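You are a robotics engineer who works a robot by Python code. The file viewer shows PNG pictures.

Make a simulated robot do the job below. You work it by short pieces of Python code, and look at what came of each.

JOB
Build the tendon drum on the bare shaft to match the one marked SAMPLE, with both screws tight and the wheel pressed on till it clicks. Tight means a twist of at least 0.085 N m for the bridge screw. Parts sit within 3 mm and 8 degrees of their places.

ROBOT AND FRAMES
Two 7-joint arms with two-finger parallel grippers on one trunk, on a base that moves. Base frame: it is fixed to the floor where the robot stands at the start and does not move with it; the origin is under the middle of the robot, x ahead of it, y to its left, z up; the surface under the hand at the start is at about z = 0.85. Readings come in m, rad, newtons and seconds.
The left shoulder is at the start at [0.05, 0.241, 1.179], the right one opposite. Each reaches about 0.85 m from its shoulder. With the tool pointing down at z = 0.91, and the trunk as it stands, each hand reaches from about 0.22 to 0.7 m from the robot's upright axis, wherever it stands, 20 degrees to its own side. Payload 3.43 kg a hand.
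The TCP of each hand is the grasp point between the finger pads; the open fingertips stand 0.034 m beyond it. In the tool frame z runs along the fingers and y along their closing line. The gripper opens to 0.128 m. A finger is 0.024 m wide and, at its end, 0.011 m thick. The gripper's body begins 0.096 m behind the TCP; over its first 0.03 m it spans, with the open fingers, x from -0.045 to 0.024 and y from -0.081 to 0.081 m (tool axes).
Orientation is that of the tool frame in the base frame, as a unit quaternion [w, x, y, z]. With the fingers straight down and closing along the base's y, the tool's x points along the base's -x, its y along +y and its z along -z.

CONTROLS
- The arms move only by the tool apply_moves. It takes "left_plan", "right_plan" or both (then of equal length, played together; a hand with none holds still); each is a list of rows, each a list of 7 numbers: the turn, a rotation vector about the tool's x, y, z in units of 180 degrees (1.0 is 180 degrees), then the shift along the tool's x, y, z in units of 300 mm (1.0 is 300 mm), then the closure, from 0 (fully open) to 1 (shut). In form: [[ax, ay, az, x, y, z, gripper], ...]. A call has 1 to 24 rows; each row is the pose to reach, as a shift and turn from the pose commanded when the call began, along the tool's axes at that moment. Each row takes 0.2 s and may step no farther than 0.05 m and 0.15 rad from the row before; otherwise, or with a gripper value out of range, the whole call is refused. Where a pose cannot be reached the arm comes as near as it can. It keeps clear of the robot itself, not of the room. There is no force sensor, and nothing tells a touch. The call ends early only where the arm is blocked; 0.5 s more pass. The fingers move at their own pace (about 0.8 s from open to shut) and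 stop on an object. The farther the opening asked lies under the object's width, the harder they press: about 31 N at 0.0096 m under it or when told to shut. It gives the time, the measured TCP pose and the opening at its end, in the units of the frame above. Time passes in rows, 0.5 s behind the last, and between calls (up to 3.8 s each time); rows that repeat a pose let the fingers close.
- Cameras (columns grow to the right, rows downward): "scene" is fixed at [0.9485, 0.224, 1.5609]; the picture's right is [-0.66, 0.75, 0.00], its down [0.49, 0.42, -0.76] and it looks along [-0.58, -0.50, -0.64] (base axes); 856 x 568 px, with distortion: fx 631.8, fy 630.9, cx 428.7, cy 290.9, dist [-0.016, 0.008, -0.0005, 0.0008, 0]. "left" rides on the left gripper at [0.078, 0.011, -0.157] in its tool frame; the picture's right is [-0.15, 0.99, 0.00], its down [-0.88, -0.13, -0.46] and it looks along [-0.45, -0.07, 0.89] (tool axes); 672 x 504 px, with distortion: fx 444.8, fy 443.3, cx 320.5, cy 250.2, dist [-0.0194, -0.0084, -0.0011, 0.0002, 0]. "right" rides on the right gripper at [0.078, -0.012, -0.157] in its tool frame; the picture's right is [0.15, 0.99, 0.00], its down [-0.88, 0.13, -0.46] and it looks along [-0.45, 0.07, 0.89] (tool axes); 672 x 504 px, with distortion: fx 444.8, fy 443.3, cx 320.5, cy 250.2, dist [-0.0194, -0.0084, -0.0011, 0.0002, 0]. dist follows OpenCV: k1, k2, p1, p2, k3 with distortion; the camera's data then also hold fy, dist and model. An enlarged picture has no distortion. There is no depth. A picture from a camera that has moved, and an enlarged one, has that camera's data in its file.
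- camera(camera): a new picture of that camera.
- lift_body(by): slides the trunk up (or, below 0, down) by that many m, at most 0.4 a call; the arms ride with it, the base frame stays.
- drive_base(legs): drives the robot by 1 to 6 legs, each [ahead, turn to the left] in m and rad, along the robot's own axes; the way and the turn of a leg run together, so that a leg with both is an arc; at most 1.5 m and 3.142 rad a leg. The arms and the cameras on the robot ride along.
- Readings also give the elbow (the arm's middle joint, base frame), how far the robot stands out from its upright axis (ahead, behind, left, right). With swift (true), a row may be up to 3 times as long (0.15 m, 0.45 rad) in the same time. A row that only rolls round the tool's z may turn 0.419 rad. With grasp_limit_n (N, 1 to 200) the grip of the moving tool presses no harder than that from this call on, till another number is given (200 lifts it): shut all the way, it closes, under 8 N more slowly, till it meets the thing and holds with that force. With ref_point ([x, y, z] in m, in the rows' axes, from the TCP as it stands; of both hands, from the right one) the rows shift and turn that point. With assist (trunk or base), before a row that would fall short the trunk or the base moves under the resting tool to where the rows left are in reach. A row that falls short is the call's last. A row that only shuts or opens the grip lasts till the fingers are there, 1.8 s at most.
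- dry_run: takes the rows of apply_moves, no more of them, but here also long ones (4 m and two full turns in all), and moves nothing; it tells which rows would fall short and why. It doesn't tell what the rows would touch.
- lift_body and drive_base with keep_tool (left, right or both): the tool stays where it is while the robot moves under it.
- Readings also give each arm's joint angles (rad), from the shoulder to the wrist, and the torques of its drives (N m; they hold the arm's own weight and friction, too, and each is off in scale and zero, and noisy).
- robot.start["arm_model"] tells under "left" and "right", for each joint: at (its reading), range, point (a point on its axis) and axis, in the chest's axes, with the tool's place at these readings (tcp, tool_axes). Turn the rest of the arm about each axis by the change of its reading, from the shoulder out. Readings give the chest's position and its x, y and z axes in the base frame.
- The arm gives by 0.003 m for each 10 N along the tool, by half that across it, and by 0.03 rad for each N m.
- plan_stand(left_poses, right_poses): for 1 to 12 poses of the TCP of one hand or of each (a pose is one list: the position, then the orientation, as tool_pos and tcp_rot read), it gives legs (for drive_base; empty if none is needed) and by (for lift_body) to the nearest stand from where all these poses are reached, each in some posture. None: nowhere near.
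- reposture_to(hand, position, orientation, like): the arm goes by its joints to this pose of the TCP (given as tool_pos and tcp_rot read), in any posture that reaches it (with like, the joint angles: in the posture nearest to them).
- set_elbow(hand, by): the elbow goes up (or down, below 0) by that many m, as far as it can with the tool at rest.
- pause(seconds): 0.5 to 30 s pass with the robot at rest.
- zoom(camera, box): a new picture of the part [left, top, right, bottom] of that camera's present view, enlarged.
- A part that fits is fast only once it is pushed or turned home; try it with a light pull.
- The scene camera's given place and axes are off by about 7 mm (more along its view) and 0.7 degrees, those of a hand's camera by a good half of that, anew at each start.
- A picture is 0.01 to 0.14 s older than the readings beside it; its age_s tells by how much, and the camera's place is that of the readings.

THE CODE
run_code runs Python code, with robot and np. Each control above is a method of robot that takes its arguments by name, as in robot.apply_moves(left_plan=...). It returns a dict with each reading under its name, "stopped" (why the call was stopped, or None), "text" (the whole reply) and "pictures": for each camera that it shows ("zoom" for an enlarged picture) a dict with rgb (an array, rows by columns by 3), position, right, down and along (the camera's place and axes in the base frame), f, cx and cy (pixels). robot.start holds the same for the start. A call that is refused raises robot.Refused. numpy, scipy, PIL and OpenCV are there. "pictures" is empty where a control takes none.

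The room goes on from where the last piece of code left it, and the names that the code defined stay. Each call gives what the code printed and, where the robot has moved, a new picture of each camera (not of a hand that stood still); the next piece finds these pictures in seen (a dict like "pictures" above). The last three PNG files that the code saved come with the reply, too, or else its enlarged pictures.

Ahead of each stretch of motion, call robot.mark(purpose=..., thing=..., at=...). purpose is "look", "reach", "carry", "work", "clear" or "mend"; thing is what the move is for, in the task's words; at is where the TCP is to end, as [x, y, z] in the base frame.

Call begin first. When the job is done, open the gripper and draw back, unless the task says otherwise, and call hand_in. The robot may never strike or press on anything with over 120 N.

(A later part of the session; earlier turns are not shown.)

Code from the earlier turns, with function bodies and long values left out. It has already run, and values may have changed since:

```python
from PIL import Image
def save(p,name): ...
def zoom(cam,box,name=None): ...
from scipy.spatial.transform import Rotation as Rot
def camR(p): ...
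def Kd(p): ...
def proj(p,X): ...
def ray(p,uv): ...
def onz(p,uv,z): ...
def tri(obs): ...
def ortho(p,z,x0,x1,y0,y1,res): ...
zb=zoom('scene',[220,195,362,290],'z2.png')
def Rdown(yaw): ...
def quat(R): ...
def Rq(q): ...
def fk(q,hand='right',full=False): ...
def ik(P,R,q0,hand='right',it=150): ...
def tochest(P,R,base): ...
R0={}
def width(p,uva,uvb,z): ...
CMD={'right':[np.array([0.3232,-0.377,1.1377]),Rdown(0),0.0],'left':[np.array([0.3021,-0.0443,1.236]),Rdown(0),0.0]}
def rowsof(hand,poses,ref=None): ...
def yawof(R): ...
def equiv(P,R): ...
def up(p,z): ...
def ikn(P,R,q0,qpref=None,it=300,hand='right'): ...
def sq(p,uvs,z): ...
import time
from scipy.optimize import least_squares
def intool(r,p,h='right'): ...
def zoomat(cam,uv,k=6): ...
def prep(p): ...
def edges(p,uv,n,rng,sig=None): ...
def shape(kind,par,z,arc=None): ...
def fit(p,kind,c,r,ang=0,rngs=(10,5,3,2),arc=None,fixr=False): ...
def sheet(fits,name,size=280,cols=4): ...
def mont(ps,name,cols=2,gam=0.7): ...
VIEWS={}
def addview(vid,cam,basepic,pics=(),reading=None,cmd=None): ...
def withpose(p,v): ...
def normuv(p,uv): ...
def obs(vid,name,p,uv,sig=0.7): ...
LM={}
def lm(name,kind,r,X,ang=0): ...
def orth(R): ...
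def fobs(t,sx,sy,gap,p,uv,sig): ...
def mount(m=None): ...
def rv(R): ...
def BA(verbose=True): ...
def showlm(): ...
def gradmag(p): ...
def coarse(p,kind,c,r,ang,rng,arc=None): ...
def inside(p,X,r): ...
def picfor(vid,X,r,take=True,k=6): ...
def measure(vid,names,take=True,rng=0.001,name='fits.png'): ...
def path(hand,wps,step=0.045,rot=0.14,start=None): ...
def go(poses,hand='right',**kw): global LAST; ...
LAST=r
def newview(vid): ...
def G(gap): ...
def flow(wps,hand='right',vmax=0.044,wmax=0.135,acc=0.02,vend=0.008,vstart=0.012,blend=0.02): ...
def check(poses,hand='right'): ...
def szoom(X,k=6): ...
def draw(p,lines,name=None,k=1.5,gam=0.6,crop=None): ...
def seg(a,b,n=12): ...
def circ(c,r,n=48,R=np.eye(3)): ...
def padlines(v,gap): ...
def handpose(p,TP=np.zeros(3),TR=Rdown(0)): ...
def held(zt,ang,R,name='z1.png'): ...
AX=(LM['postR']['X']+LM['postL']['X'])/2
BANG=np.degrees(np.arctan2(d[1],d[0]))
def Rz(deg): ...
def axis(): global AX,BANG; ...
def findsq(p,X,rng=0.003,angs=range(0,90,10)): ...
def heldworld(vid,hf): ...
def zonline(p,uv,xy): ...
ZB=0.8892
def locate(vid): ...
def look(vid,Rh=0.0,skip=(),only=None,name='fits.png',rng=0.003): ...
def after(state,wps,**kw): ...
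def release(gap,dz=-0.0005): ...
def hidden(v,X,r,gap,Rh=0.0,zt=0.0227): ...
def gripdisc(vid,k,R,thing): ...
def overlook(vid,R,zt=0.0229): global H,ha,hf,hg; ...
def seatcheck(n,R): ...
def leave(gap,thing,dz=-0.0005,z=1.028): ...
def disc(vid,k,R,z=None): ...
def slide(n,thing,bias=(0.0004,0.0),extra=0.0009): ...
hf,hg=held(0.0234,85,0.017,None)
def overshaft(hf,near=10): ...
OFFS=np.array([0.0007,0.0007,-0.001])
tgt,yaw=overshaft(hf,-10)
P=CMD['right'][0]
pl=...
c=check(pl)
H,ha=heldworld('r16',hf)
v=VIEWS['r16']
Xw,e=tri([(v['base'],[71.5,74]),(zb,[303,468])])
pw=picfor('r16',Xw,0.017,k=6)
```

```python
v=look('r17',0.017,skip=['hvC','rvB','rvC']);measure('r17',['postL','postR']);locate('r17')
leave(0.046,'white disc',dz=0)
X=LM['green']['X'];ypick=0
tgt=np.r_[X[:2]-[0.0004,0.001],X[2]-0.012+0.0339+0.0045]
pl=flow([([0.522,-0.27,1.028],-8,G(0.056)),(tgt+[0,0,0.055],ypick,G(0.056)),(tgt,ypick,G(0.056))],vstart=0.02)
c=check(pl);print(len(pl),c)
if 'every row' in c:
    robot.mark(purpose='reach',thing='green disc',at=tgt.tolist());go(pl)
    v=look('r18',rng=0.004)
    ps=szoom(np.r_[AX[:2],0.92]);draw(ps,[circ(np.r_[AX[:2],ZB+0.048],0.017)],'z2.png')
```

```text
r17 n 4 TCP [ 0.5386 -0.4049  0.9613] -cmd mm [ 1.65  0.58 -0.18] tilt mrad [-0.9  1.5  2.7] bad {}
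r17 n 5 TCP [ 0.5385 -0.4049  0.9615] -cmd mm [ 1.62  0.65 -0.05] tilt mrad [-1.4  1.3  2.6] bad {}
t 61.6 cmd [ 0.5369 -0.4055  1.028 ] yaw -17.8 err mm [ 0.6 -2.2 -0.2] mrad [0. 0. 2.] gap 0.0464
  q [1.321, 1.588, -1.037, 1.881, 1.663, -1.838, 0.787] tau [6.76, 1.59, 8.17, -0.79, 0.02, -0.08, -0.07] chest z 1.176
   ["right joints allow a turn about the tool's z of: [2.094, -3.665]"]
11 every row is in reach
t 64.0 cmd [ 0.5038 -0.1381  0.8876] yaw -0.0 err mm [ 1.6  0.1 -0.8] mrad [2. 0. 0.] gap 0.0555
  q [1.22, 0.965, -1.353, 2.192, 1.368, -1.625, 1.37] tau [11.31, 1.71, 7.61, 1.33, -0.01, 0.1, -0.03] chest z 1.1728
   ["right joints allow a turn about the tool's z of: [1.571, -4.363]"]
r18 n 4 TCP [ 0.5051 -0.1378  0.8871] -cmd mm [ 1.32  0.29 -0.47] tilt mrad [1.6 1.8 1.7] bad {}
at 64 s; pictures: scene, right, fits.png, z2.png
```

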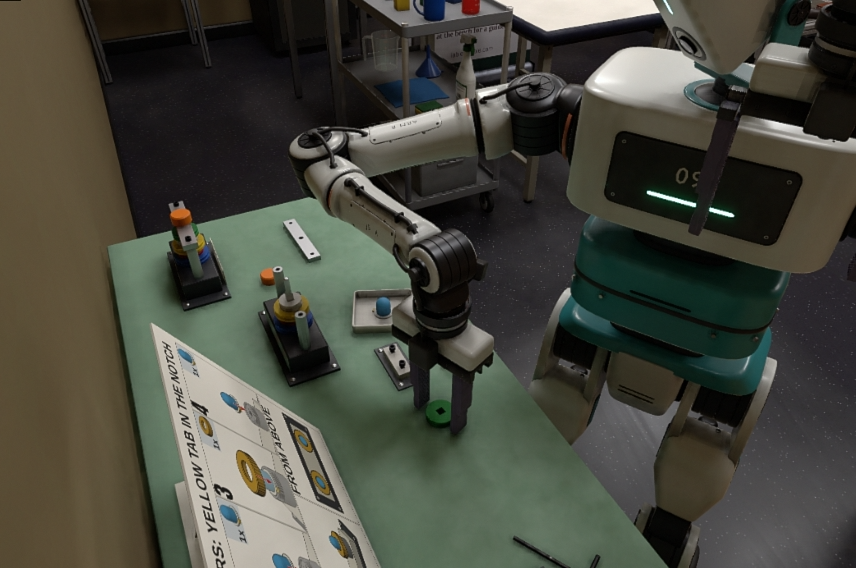

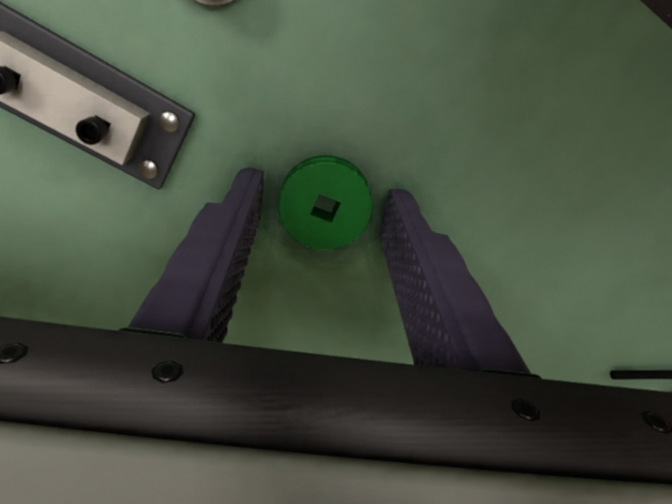

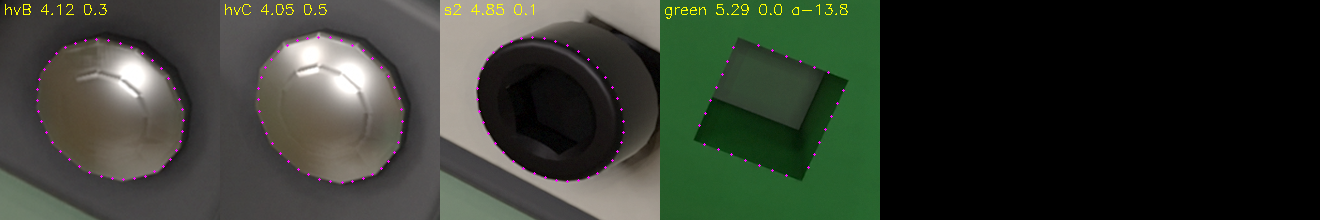

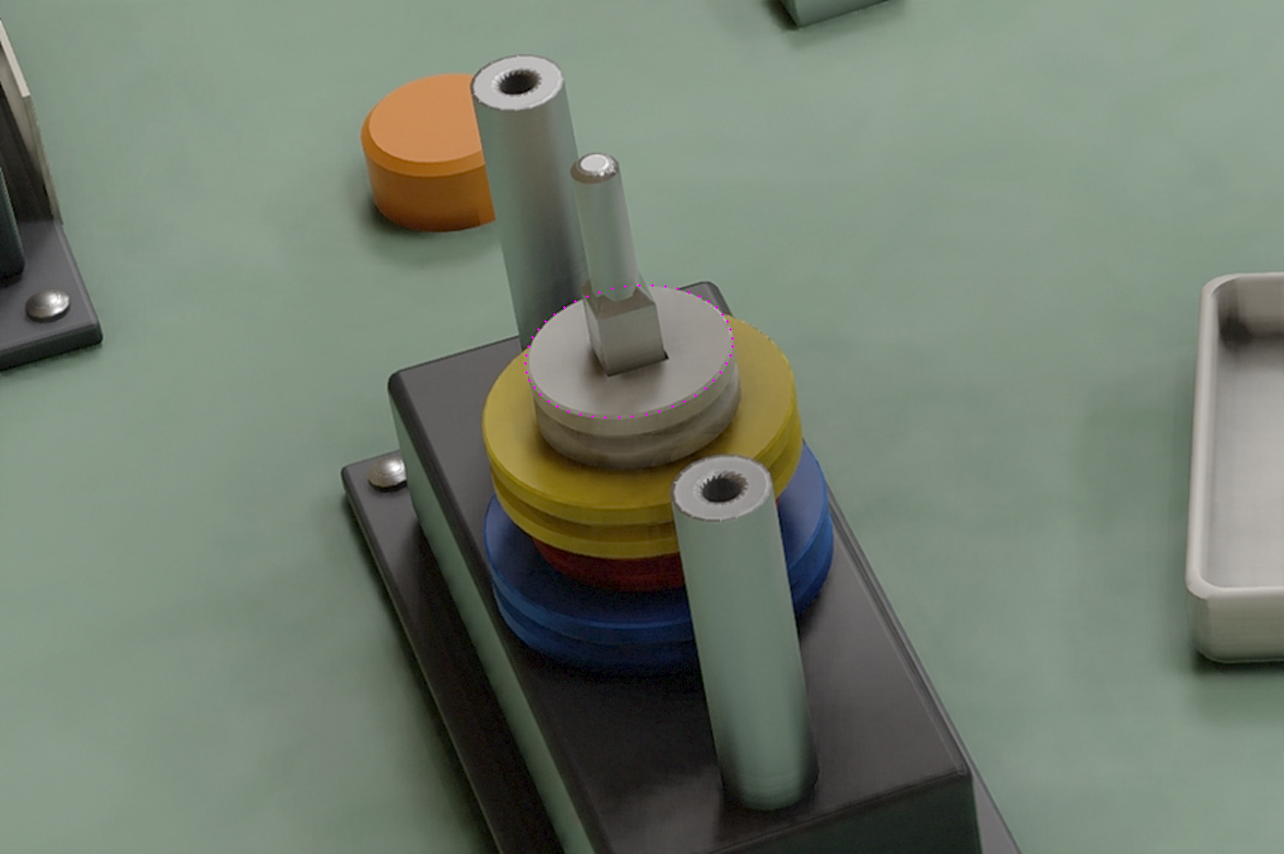

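```python
hf,hg=gripdisc('r18','green',0.021,'green disc')
zt=0.0229+(0.02094/hg['r']-1)*0.18;print('zt',zt)
if abs(LAST['right_finger_gap']-0.0405)<0.001 and abs(zt-0.023)<0.0015:
    hf,hg=held(zt,np.degrees(hf['ang']),0.021,None)
    OFFS=np.array([0.0011,0.0008,-0.0012])
    tgt,yaw=overshaft(hf,-10);print(tgt,yaw);P=CMD['right'][0]
    pl=flow([(P+[0.001,-0.002,0.04],0,1),([0.522,-0.265,1.025],-5,1),(np.r_[tgt[:2],1.03],yaw,1),(tgt,yaw,1)],vmax=0.036,acc=0.012,blend=0.022)
    c=check(pl);print(len(pl),c)
    if 'every row' in c:
        robot.mark(purpose='carry',thing='green disc',at=tgt.tolist());go(pl)
        overlook('r19',0.021,zt)
```

```text
disc [ 0.5042 -0.1371  0.8612] rim r 0.020940468210849463 in tool [0.0009 0.0007 0.0259]
t 65.2 cmd [ 0.5029 -0.1374  0.8845] yaw -0.0 err mm [ 1.2 -0.6 -0.2] mrad [ 2. -2.  0.] gap 0.0405
  q [1.215, 0.967, -1.354, 2.196, 1.361, -1.62, 1.372] tau [10.82, 1.37, 6.97, 0.92, -0.01, -0.05, -0.05] chest z 1.1728
   ["right joints allow a turn about the tool's z of: [1.571, -4.363]"]
held hole [ -0.3749  -0.0907 -22.9   ] r 5.262 ang 76.05 rim [ -0.5972  -0.1326 -22.9   ] 20.861
zt 0.02357922799078954
held hole [ -0.0938  -0.0429 -23.5792] r 5.282 ang 76.03 rim [ -0.3126  -0.0784 -23.5792] 20.943
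[ 0.5374 -0.4054  1.0179] -8.666976201711591
13 every row is in reach
t 68.3 cmd [ 0.5374 -0.4054  1.0179] yaw -8.7 err mm [-1.   1.5  1.1] mrad [ 2. -4. -1.] gap 0.0405
  q [1.363, 1.595, -1.107, 1.899, 1.66, -1.81, 0.635] tau [6.41, 1.62, 7.94, -0.71, -0.03, -0.02, -0.07] chest z 1.1754
   ["right joints allow a turn about the tool's z of: [2.269, -3.491]"]
r19 n 8 TCP [ 0.5371 -0.4037  1.0181] -cmd mm [-0.28  1.74  0.22] tilt mrad [ 0.6 -1.4  1.5] bad {}
held hole [ -0.0713  -0.047  -23.5792] r 5.276 ang 76.04 rim [ -0.3122  -0.1004 -23.5792] 20.922
hole [ 0.5371 -0.4037  0.9945] 67.46 off mm [-1.323   0.9519 41.3306] turn 0.1
at 68 s; pictures: scene, right, fits.png, z1.png
```

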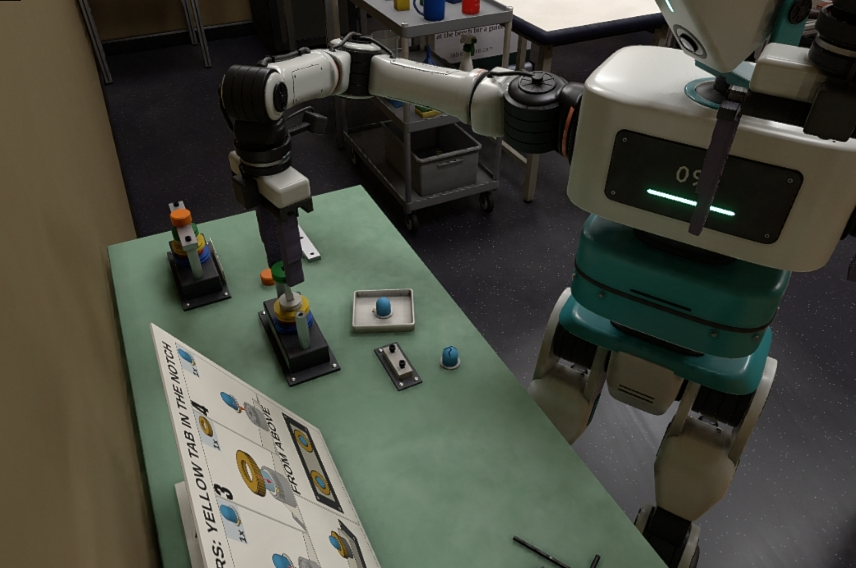

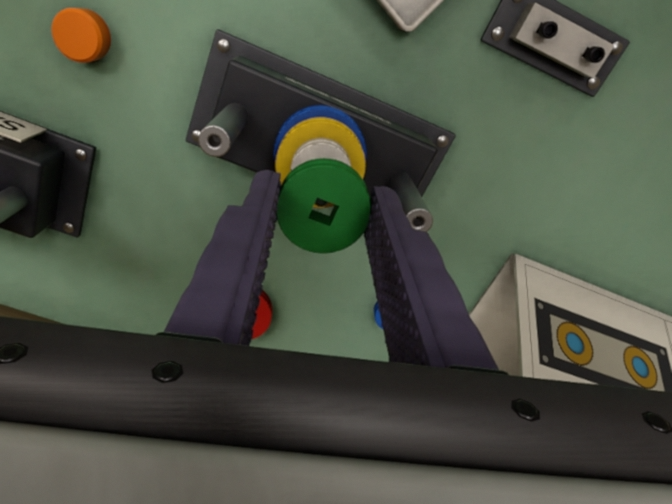

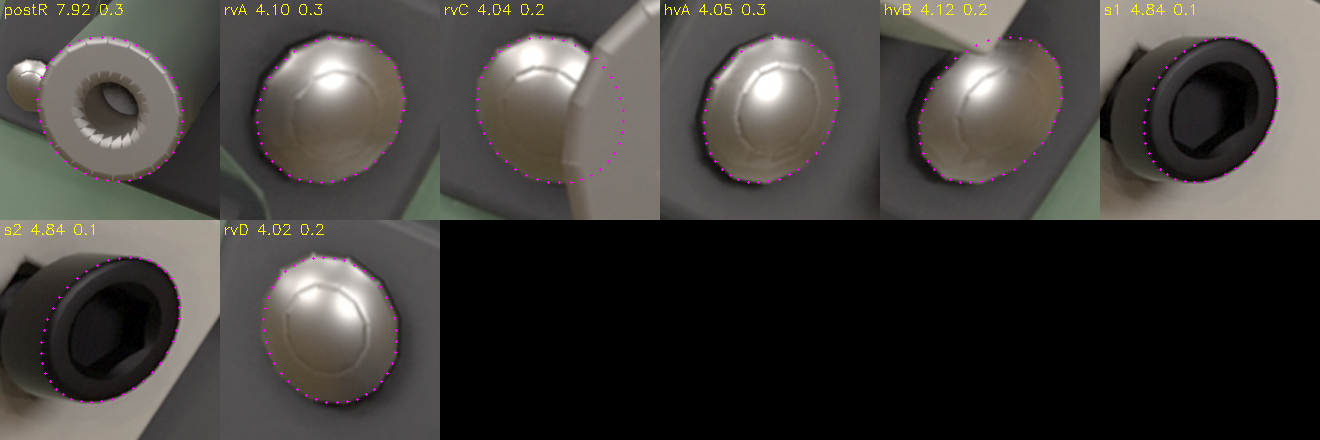

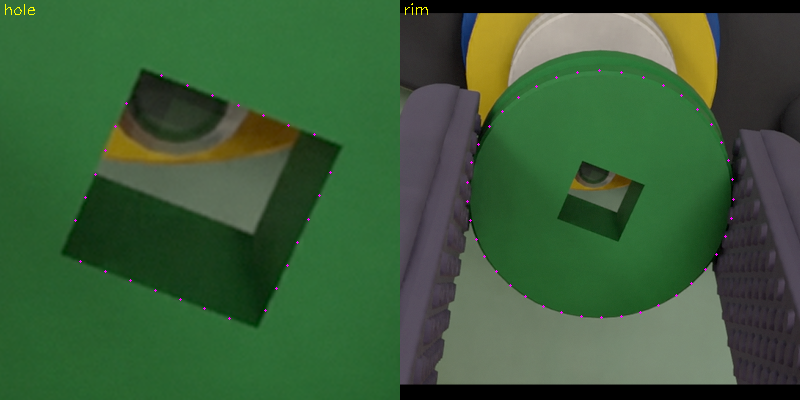

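```python
P=CMD['right'][0]+np.r_[(AX-H)[:2]*0.8,0];R=CMD['right'][1]
poses=[(P+[0,0,dz],R,1.0) for dz in(-0.002,-0.010,-0.020,0.9665-H[2])]
robot.mark(purpose='carry',thing='green disc',at=poses[-1][0].tolist());go(poses)
overlook('r20',0.021,zt)
```

```text
t 69.6 cmd [ 0.5384 -0.4062  0.9899] yaw -8.7 err mm [-1.5 -0.4  1. ] mrad [-0. -4. -1.] gap 0.0405
  q [1.307, 1.614, -1.152, 1.909, 1.634, -1.712, 0.623] tau [5.91, 1.87, 7.91, -0.76, -0.01, 0.08, -0.06] chest z 1.1754
   ["right joints allow a turn about the tool's z of: [2.269, -3.491]"]
r20 n 8 TCP [ 0.5385 -0.4055  0.9889] -cmd mm [ 0.1   0.69 -0.93] tilt mrad [-0.6 -1.1  1.7] bad {}
held hole [ -0.0764  -0.0374 -23.5792] r 5.27 ang 76.05 rim [ -0.307   -0.1043 -23.5792] 20.921
hole [ 0.5385 -0.4056  0.9654] 67.48 off mm [ 0.1018 -0.8846 12.1427] turn 0.12
at 70 s; pictures: scene, right, fits.png, z1.png
```

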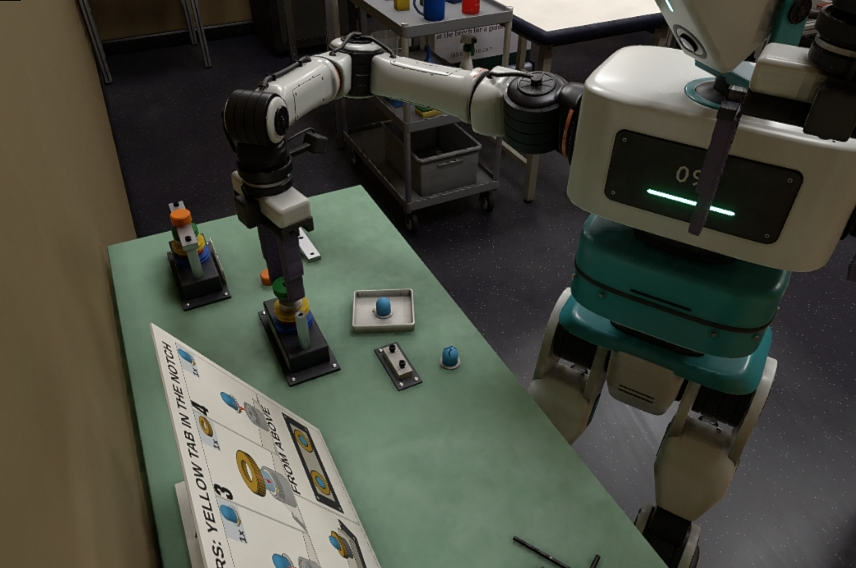

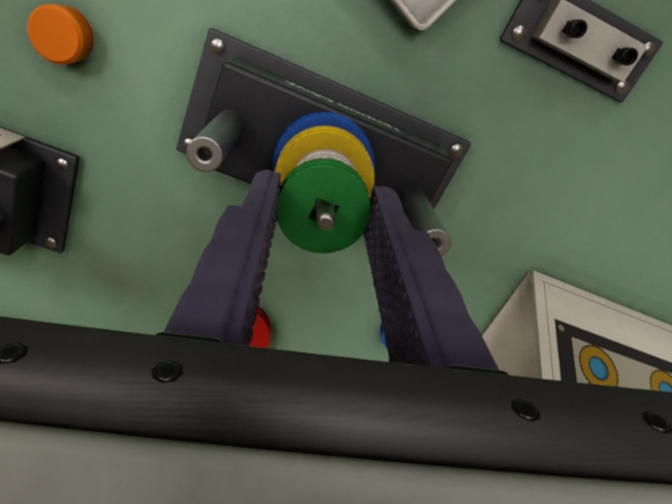

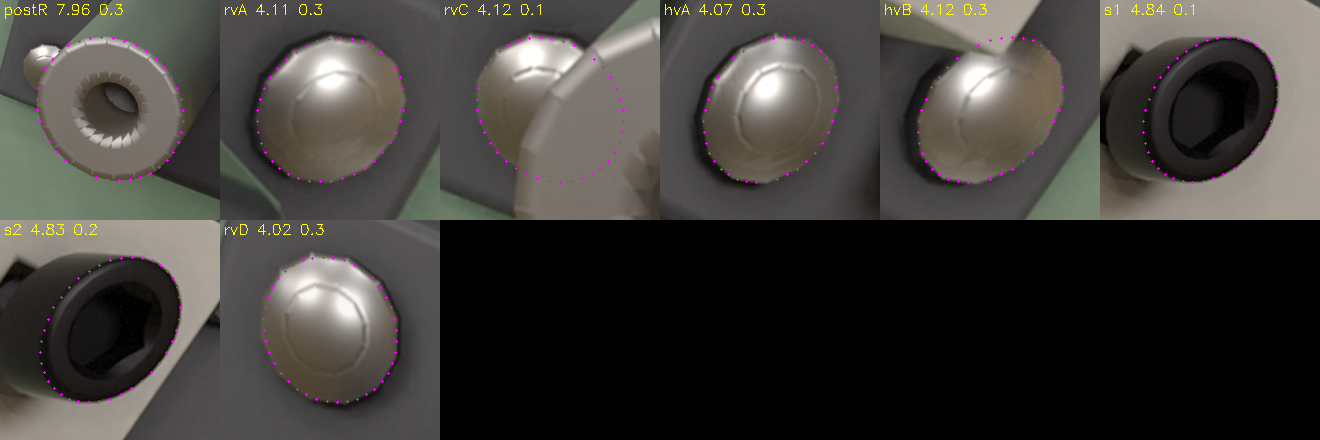

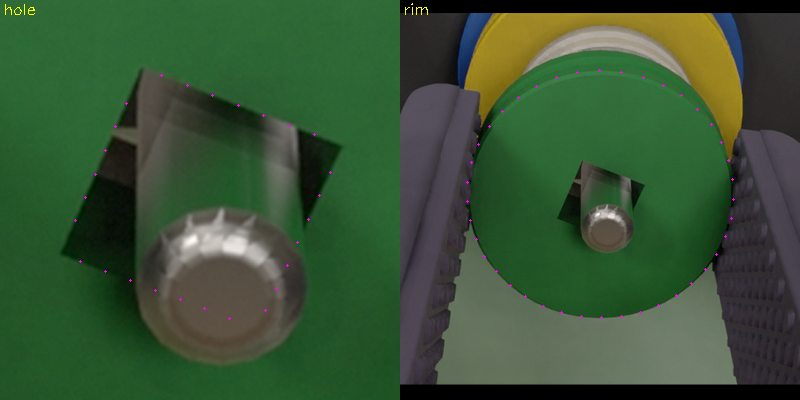

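```python
P=CMD['right'][0]+np.r_[(AX-H)[:2]-[0.0002,0],0]
zend=ZB+0.060-0.0006
poses=[(P+[0,0,z-H[2]],R,1.0) for z in(H[2]-0.001,0.961,0.957,0.9525,zend)]
robot.mark(purpose='carry',thing='green disc',at=poses[-1][0].tolist());go(poses)
seatcheck(5,0.021)
```

```text
t 70.9 cmd [ 0.5381 -0.4053  0.9731] yaw -8.7 err mm [0.3 1.7 0.3] mrad [-0. -2. -1.] gap 0.0405
  q [1.278, 1.616, -1.176, 1.916, 1.618, -1.662, 0.625] tau [6.78, 1.83, 8.61, -0.71, -0.12, 0.2, -0.06] chest z 1.1754
   ["right joints allow a turn about the tool's z of: [2.269, -3.491]"]
rim in hand [ -0.3133  -0.0933 -23.5792] 20.92879046187211
at 71 s; pictures: scene, right, z2.png
```

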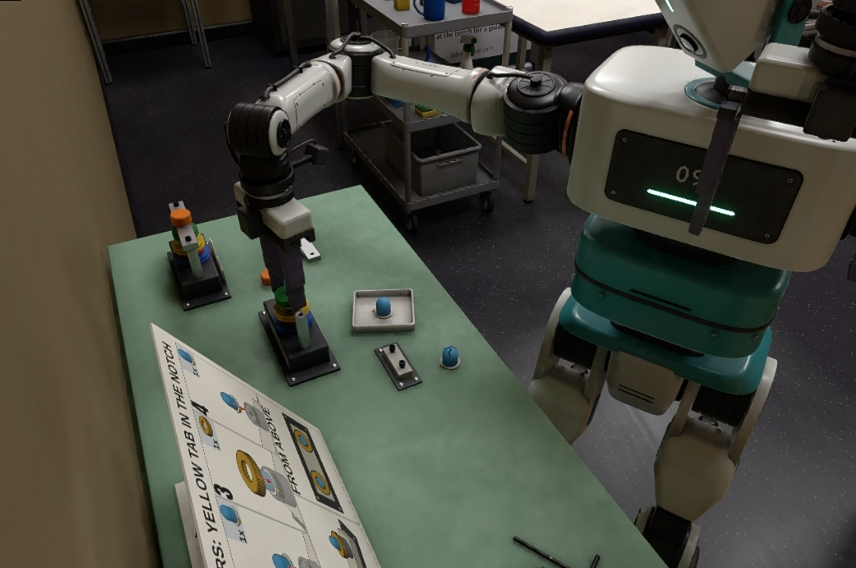

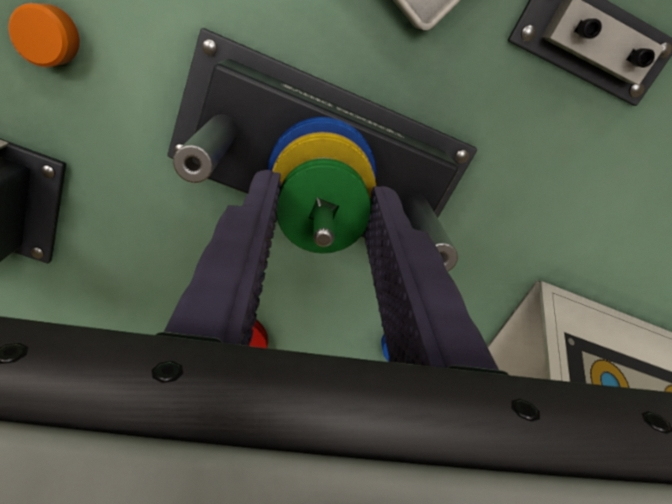

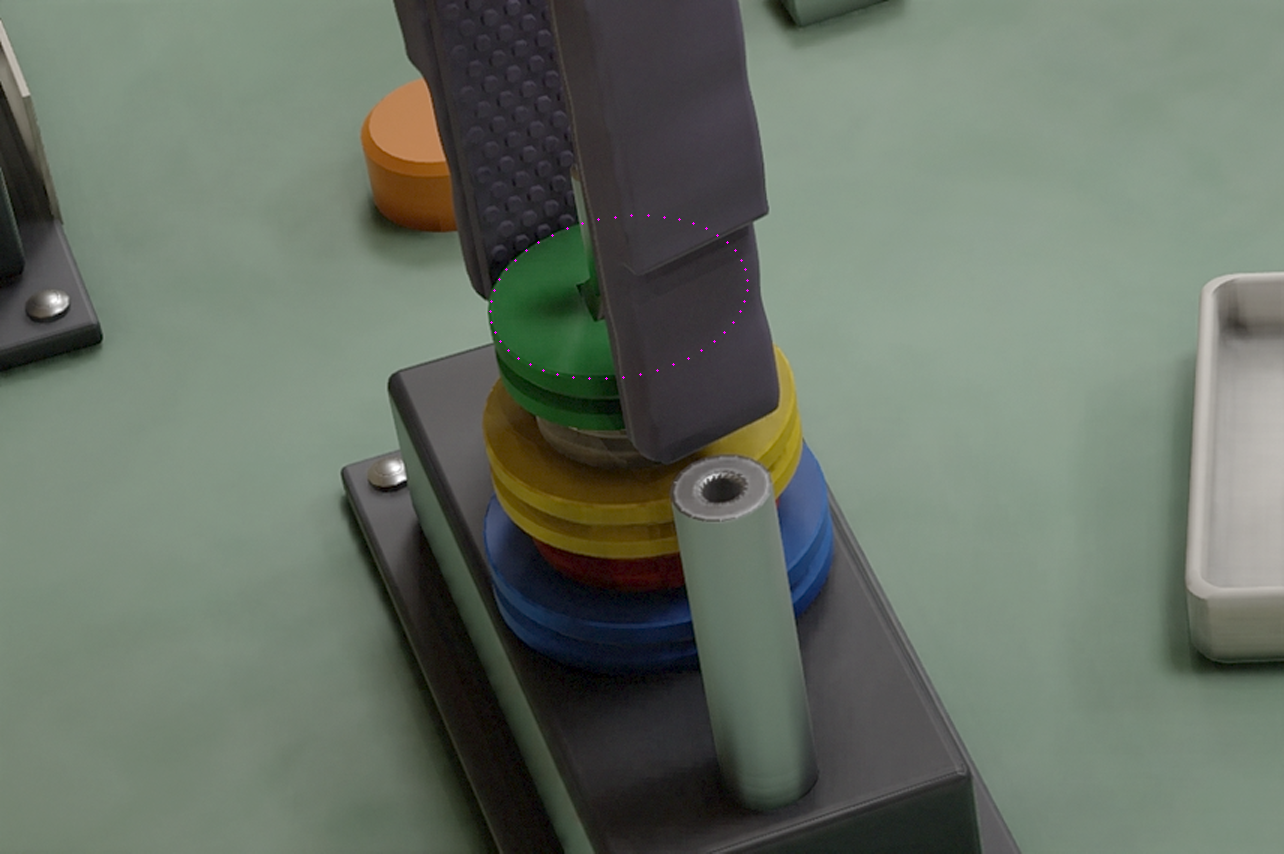

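```python
t=time.time();BA();axis();print(time.time()-t);showlm();print(AX,BANG)
d=LM['brB']['X']-LM['brA']['X'];bang=np.degrees(np.arctan2(d[1],d[0]));print('bridge',bang,np.linalg.norm(d),np.linalg.norm(LM['postL']['X']-LM['postR']['X']))
X=(LM['brA']['X']+LM['brB']['X'])/2
b=R0['bridge'];cs=onz(b,[[695-672,92],[677-672,184],[1245-672,455],[1272-672,375]],X[2]);print(np.linalg.norm(np.roll(cs,-1,0)-cs,axis=1))
```

```text
cost 74.6 n 609
mount [-2.5593 -1.0957 -0.8359  9.8219 -2.7385  0.3742] sd [0.45 0.17 1.39 0.84 0.67 0.58]
fing [11.6836  0.9204 33.9512  0.7932] off [ 0.7323  0.5291 -0.448   0.1746  0.9849  0.3906]
scene [-4.7 -4.  -6.8  0.5  4.6  0.1] 20 {'tip': array([-0.33, -0.11]), 'rvA': array([0.29, 0.11]), 'rvB': array([0.29, 0.01]), 'rvC': array([ 0.5 , -0.41]), 'hvB': array([ 0. , -0.3]), 'hvC': array([-0.13, -0.26]), 's1': array([-0.03,  0.37]), 's2': array([-0.06,  0.28])}
r0 [-0.   0.3  0.5 -0.4  1.4  0.1] 12 {}
r1 [-2.  -0.1  1.4 -0.4 -1.  -1.8] 15 {}
r2 [-0.3 -0.6  0.  -0.2 -3.1 -0.1] 2 {}
r3 [-0.2 -0.5  0.2 -0.  -1.8  0.5] 2 {}
r4 [ 0.3 -1.   0.8  2.3 -0.4 -0.5] 12 {}
r5 [ 0.7 -1.1  0.2 -0.4 -0.7 -1.2] 7 {}
r6 [-0.8 -0.1  0.8  0.6 -1.1 -1.1] 11 {}
r7 [-0.  -0.3  1.6 -0.3 -2.1 -0.5] 10 {}
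r8 [-1.2 -0.6 -1.  -1.7  0.1  1.4] 8 {}
r9 [ 0.9 -1.3  1.4 -0.9 -0.2  0.5] 5 {}
r10 [-0.9 -0.2  1.2  0.2 -0.4  0.4] 4 {}
r11 [ 0.7 -0.1  0.8  1.3  0.2  0.4] 3 {}
r12 [ 0.9 -0.1 -0.2  0.  -0.8 -0.5] 12 {}
r13 [ 0.3 -0.3 -0.6  0.9 -0.3 -0.3] 2 {}
r14 [ 0.4 -0.9  1.  -1.2 -2.   1.5] 11 {}
r15 [-0.5 -0.1  0.1 -0.  -1.  -0.5] 2 {}
r16 [ 0.4 -0.4 -0.3  0.5 -1.3  0.3] 5 {}
r17 [-2.5 -0.1  0.1 -0.5  0.6  0.5] 5 {}
r18 [-0.1 -0.8 -0.4  0.3 -1.7 -1. ] 4 {}
r19 [ 0.  -0.2  0.1 -0.7 -1.5  0.3] 8 {}
r20 [-0.4 -0.4  0.5 -0.4 -0.9 -1.6] 8 {}
7.8016111850738525
postR [ 0.5158 -0.4583  0.9539] 8.0 0.0
postL [ 0.5605 -0.3514  0.9539] 8.0 0.0
tip [ 0.5383 -0.4048  0.9778] 2.3 0.0
rvA [ 0.5403 -0.3169  0.8573] 4.0 0.0
rvB [ 0.5993 -0.3417  0.8573] 4.0 0.0
rvC [ 0.5362 -0.4929  0.8573] 4.0 0.0
hvA [ 0.4699 -0.2886  0.8555] 4.0 0.0
hvB [ 0.4999 -0.2167  0.8555] 4.0 0.0
hvC [ 0.4778 -0.2074  0.8555] 4.0 0.0
s1 [ 0.4668 -0.2647  0.8766] 4.8 0.0
s2 [ 0.4807 -0.2315  0.8766] 4.8 0.0
hvD [ 0.4478 -0.2793  0.8555] 4.0 0.0
rvD [ 0.4771 -0.4681  0.8573] 4.0 0.0
brA [ 0.3381 -0.663   0.8598] 3.55 0.0
brM [ 0.3576 -0.6084  0.8598] 4.55 0.0
brB [ 0.3772 -0.5539  0.8597] 3.55 0.0
sblue [ 0.6923 -0.3407  0.8619] 5.28 24.4
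bred [ 0.6904 -0.4768  0.8619] 5.28 45.0
[ 0.5382 -0.4049  0.9539] 67.32546171176456
bridge 70.30069387579611 0.11593776890730358 0.11589059786201594
[0.0231 0.1396 0.0229 0.1392]
at 71 s; pictures: none, as the robot has not moved
```

```python
ZB=0.8899;ZT=0.8499
leave(0.054,'green disc',dz=0)
tgt=np.r_[X[:2]-[0.0006,-0.0005],ZT+0.0339+0.0045]
pl=flow([([0.45,-0.505,1.028],28,G(0.040)),(tgt+[0,0,0.045],bang,G(0.040)),(tgt,bang,G(0.040))],vstart=0.02)
c=check(pl);print(len(pl),c)
if 'every row' in c:
    robot.mark(purpose='reach',thing='bridge',at=tgt.tolist());go(pl)
    v=look('r21',rng=0.003)
    ps=szoom(np.r_[AX[:2],0.92]);draw(ps,[circ(np.r_[AX[:2],ZB+0.060],0.021)],'z2.png')
```

```text
t 72.7 cmd [ 0.5381 -0.4053  1.028 ] yaw -8.7 err mm [ 1.  -1.6  0. ] mrad [ 2. -4. -1.] gap 0.0544
  q [1.351, 1.583, -1.065, 1.878, 1.663, -1.841, 0.63] tau [6.15, 1.46, 7.71, -0.66, -0.04, -0.05, -0.01] chest z 1.1754
   ["right joints allow a turn about the tool's z of: [2.269, -3.491]"]
14 every row is in reach
t 75.8 cmd [ 0.357  -0.6079  0.8883] yaw 70.3 err mm [ 1.5 -0.6 -2.1] mrad [ 0. -7. -2.] gap 0.0401
  q [1.477, 2.213, -1.709, 1.754, 1.59, -1.346, -1.518] tau [-2.1, 1.09, 8.23, -0.09, -0.09, 0.09, 0.01] chest z 1.1736
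   ["right joints allow a turn about the tool's z of: [4.538, -1.396]"]
r21 n 3 TCP [ 0.3583 -0.6076  0.886 ] -cmd mm [ 1.25  0.37 -2.31] tilt mrad [-0.8 -5.9 -3.5] bad {}
at 76 s; pictures: scene, right, fits.png, z2.png
```

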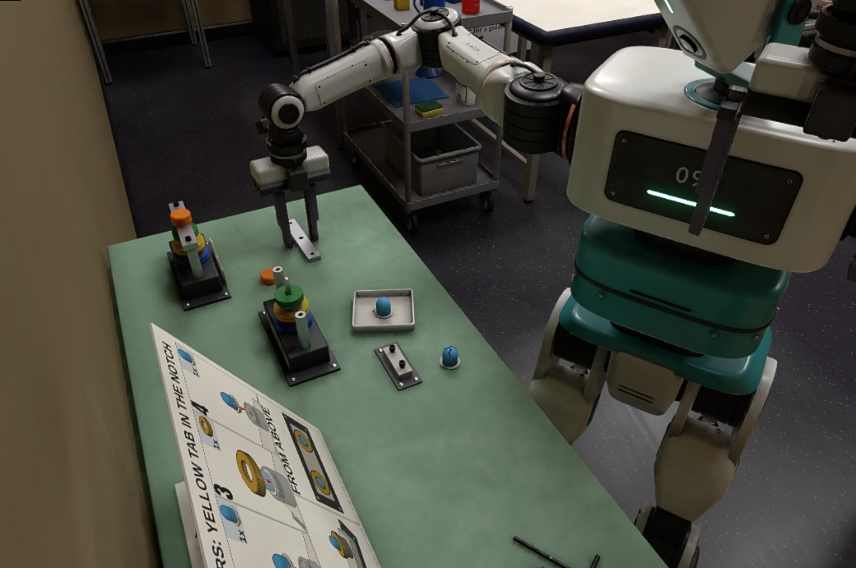

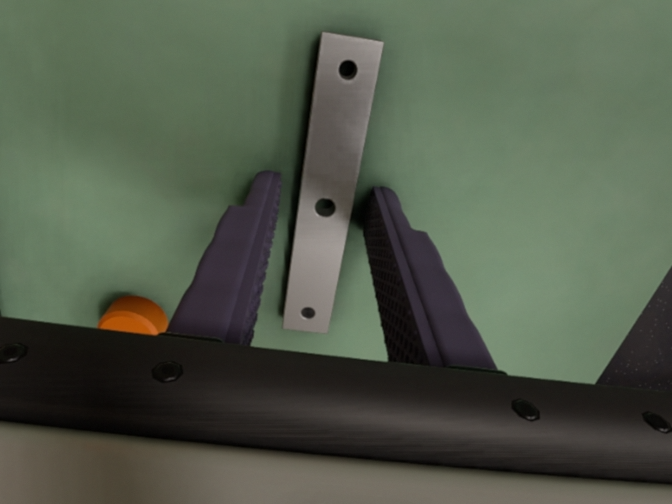

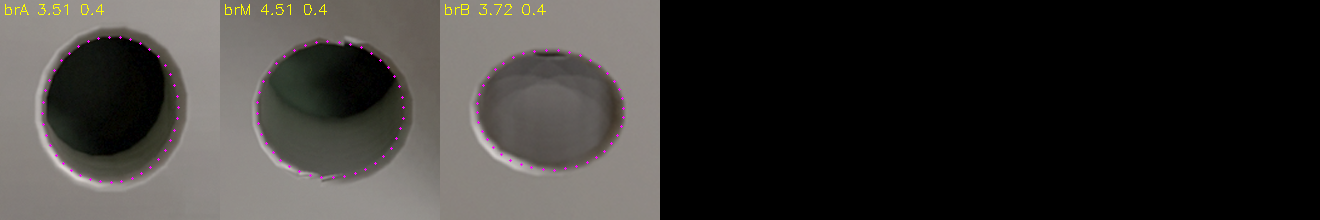

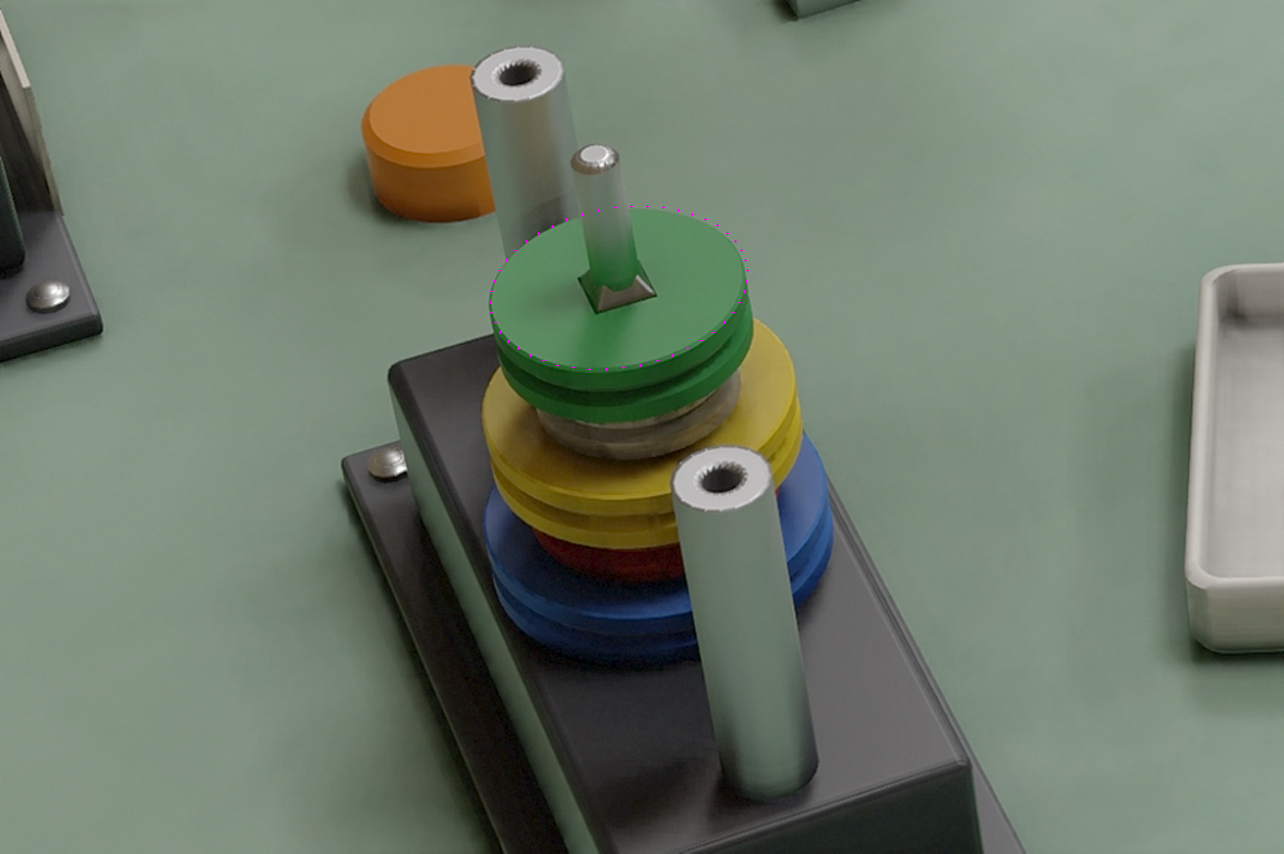

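```python
v=VIEWS['r21'];X=(LM['brA']['X']+LM['brB']['X'])/2
want=np.r_[X[:2],ZT+0.0339+0.001];P=CMD['right'][0]+want-v['TP'];R=Rz(0.15)@CMD['right'][1];print(P)
robot.mark(purpose='reach',thing='bridge',at=P.tolist())
go([(P,R,G(0.034)),(P,R,1.0)])
for k in('brA','brM','brB'): LM[k]['on']=False
def barmodel(par):
    c=par[:3];Rr=Rot.from_rotvec(par[3:6]).as_matrix();L,W=par[6:8];P=[];T=[]
    for s in np.linspace(-0.98,0.98,80):
        for sy in(1,-1): P.append([s*L,sy*W,0]);T.append([1,0,0])
    for s in np.linspace(-0.85,0.85,20):
        for sx in(1,-1): P.append([sx*L,s*W,0]);T.append([0,1,0])
    return c+np.array(P)@Rr.T,np.array(T,float)@Rr.T
pbar=handpose(zoom('right',[220,15,440,345]));print(pbar['f'],pbar['rgb'].shape)
hp=[handpose(zoomat('right',uv,6)) for uv in([346,72],[324,211],[307,314])]
ims=[draw(p,[circ([x,0,-0.025],r),barmodel(np.array([0,0,-0.025,0,0,0,0.07,0.0115]))[0]],k=1) for p,x,r in zip(hp,(-0.058,0,0.058),(0.0039,0.0049,0.0039))]
Image.fromarray(np.vstack([np.hstack(ims[:2]),np.hstack([ims[2],ims[2]*0])])).save('z1.png')
```

```text
[ 0.3564 -0.6088  0.8871]
t 76.4 cmd [ 0.3564 -0.6088  0.8871] yaw 70.5 err mm [ 0.9  0.6 -1.4] mrad [-1. -6.  3.] gap 0.0235
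  q [1.477, 2.215, -1.71, 1.751, 1.59, -1.346, -1.532] tau [-2.5, 0.89, 8.38, -0.41, -0.07, -0.11, -0.02] chest z 1.1736
   ["right joints allow a turn about the tool's z of: [4.538, -1.396]"]
675.5 (506, 672, 3)
at 76 s; pictures: scene, right, z1.png
```

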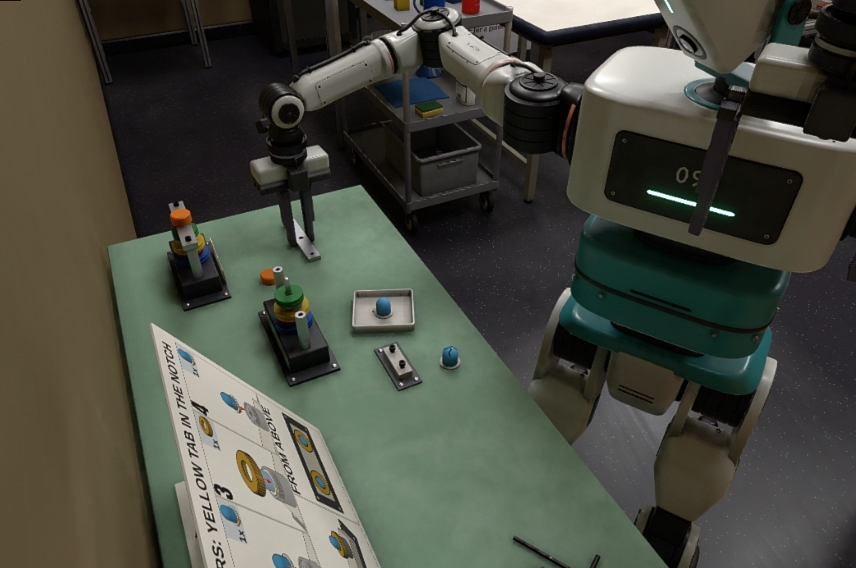

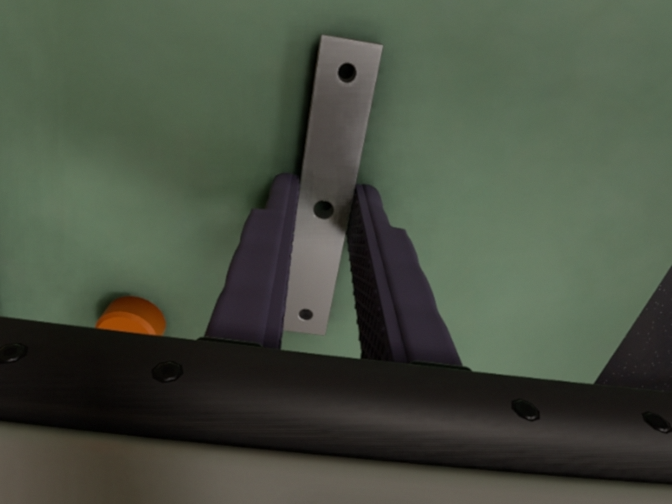

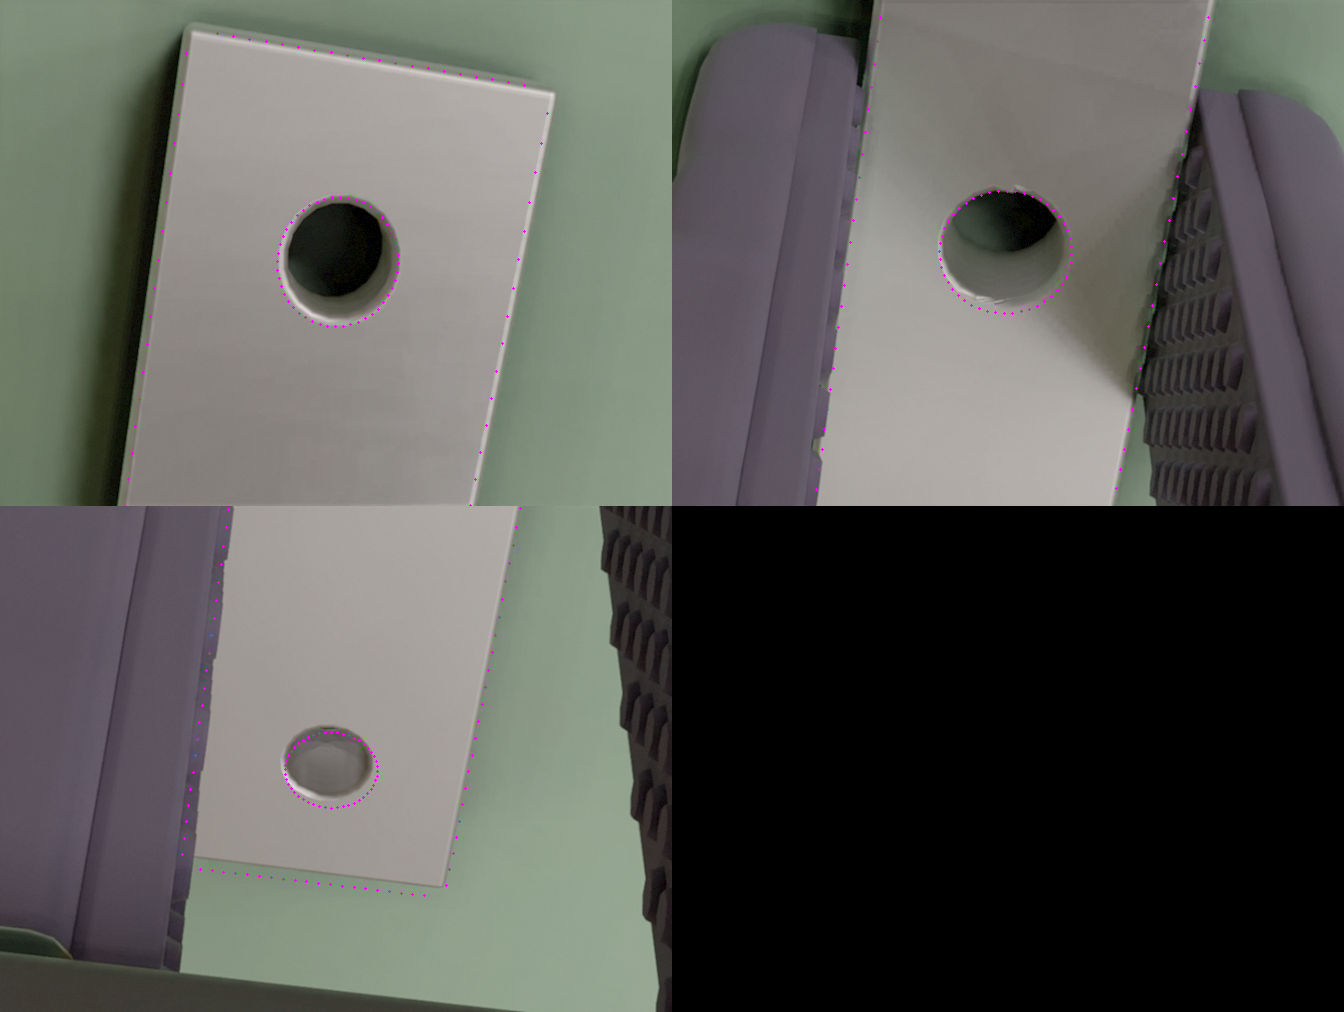

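```python
buv=[[339,260],[334,246.5],[328,258]]
def barholes(x):
    d=np.array([np.cos(x[3]),np.sin(x[3]),x[4]]);return np.array([x[:3]+s*0.05795*d for s in(-1,0,1)])
def barfit(hp,buv):
    f=lambda x:np.r_[np.concatenate([proj(p,X)[0]-uv for p,X,uv in zip(hp,barholes(x),buv)]),x[4]/0.004]
    s=least_squares(f,[0,0,-0.025,0,0],x_scale=1e-3);print('bar',s.x*1000,np.round(s.fun,1));return s.x
bx=barfit(hp,buv)
yaw=BANG-np.degrees(bx[3]);OFFS=np.array([0.0006,0.0007,-0.001])
tgt=np.r_[AX[:2],LM['tip']['X'][2]+0.004+0.010]-Rz(yaw)@bx[:3]-OFFS;print(tgt,yaw);P=CMD['right'][0]
pl=flow([(P+[0.002,0.002,0.045],70,1),([0.44,-0.515,1.025],69,1),(np.r_[tgt[:2],1.03],yaw,1),(tgt,yaw,1)],vmax=0.034,acc=0.012,blend=0.022)
c=check(pl);print(len(pl),c);print(np.array([p[0] for p in pl]))
if 'every row' in c:
    robot.mark(purpose='carry',thing='bridge',at=tgt.tolist());go(pl)
    v=look('r22',skip=['postR','postL'])
    hp2=[handpose(zoomat('right',uv,6)) for uv in([346,72],[324,211],[307,314])]
    ims=[draw(p,[circ(X,r)],k=1) for p,X,r in zip(hp2,barholes(bx),(0.0039,0.0049,0.0039))]
    Image.fromarray(np.vstack([np.hstack(ims[:2]),np.hstack([ims[2],ims[2]*0])])).save('z1.png')
```

```text
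bar [ -0.1361  -0.0389 -25.7316  -3.3556   2.1976] [ 0.4 -0.2 -1.   0.4  0.6 -0.3  0.5]
[ 0.5376 -0.4054  1.0186] 67.517722432656
14 every row is in reach
[[ 0.3569 -0.6083  0.8979]
 [ 0.3583 -0.6068  0.919 ]
 [ 0.3685 -0.5955  0.9434]
 [ 0.3847 -0.5772  0.9621]
 [ 0.401  -0.5588  0.9807]
 [ 0.4179 -0.5399  0.9998]
 [ 0.4344 -0.5213  1.0176]
 [ 0.4533 -0.5001  1.0256]
 [ 0.4745 -0.4762  1.0268]
 [ 0.4951 -0.4531  1.0278]
 [ 0.5157 -0.43    1.0289]
 [ 0.5293 -0.4147  1.0282]
 [ 0.5374 -0.4056  1.025 ]
 [ 0.5376 -0.4054  1.0186]]
t 79.7 cmd [ 0.5376 -0.4054  1.0186] yaw 67.5 err mm [0.5 1.4 1.8] mrad [-1. -3.  1.] gap 0.0235
  q [1.386, 1.592, -1.134, 1.89, 1.653, -1.806, -0.698] tau [6.42, 1.72, 8.06, -0.21, 0.0, 0.09, -0.05] chest z 1.1773
   ["right joints allow a turn about the tool's z of: [3.665, -2.269]"]
r22 n 6 TCP [ 0.5387 -0.4052  1.0188] -cmd mm [1.11 0.19 0.23] tilt mrad [-2.  -2.5 -1.3] bad {}
at 80 s; pictures: scene, right, fits.png, z1.png
```

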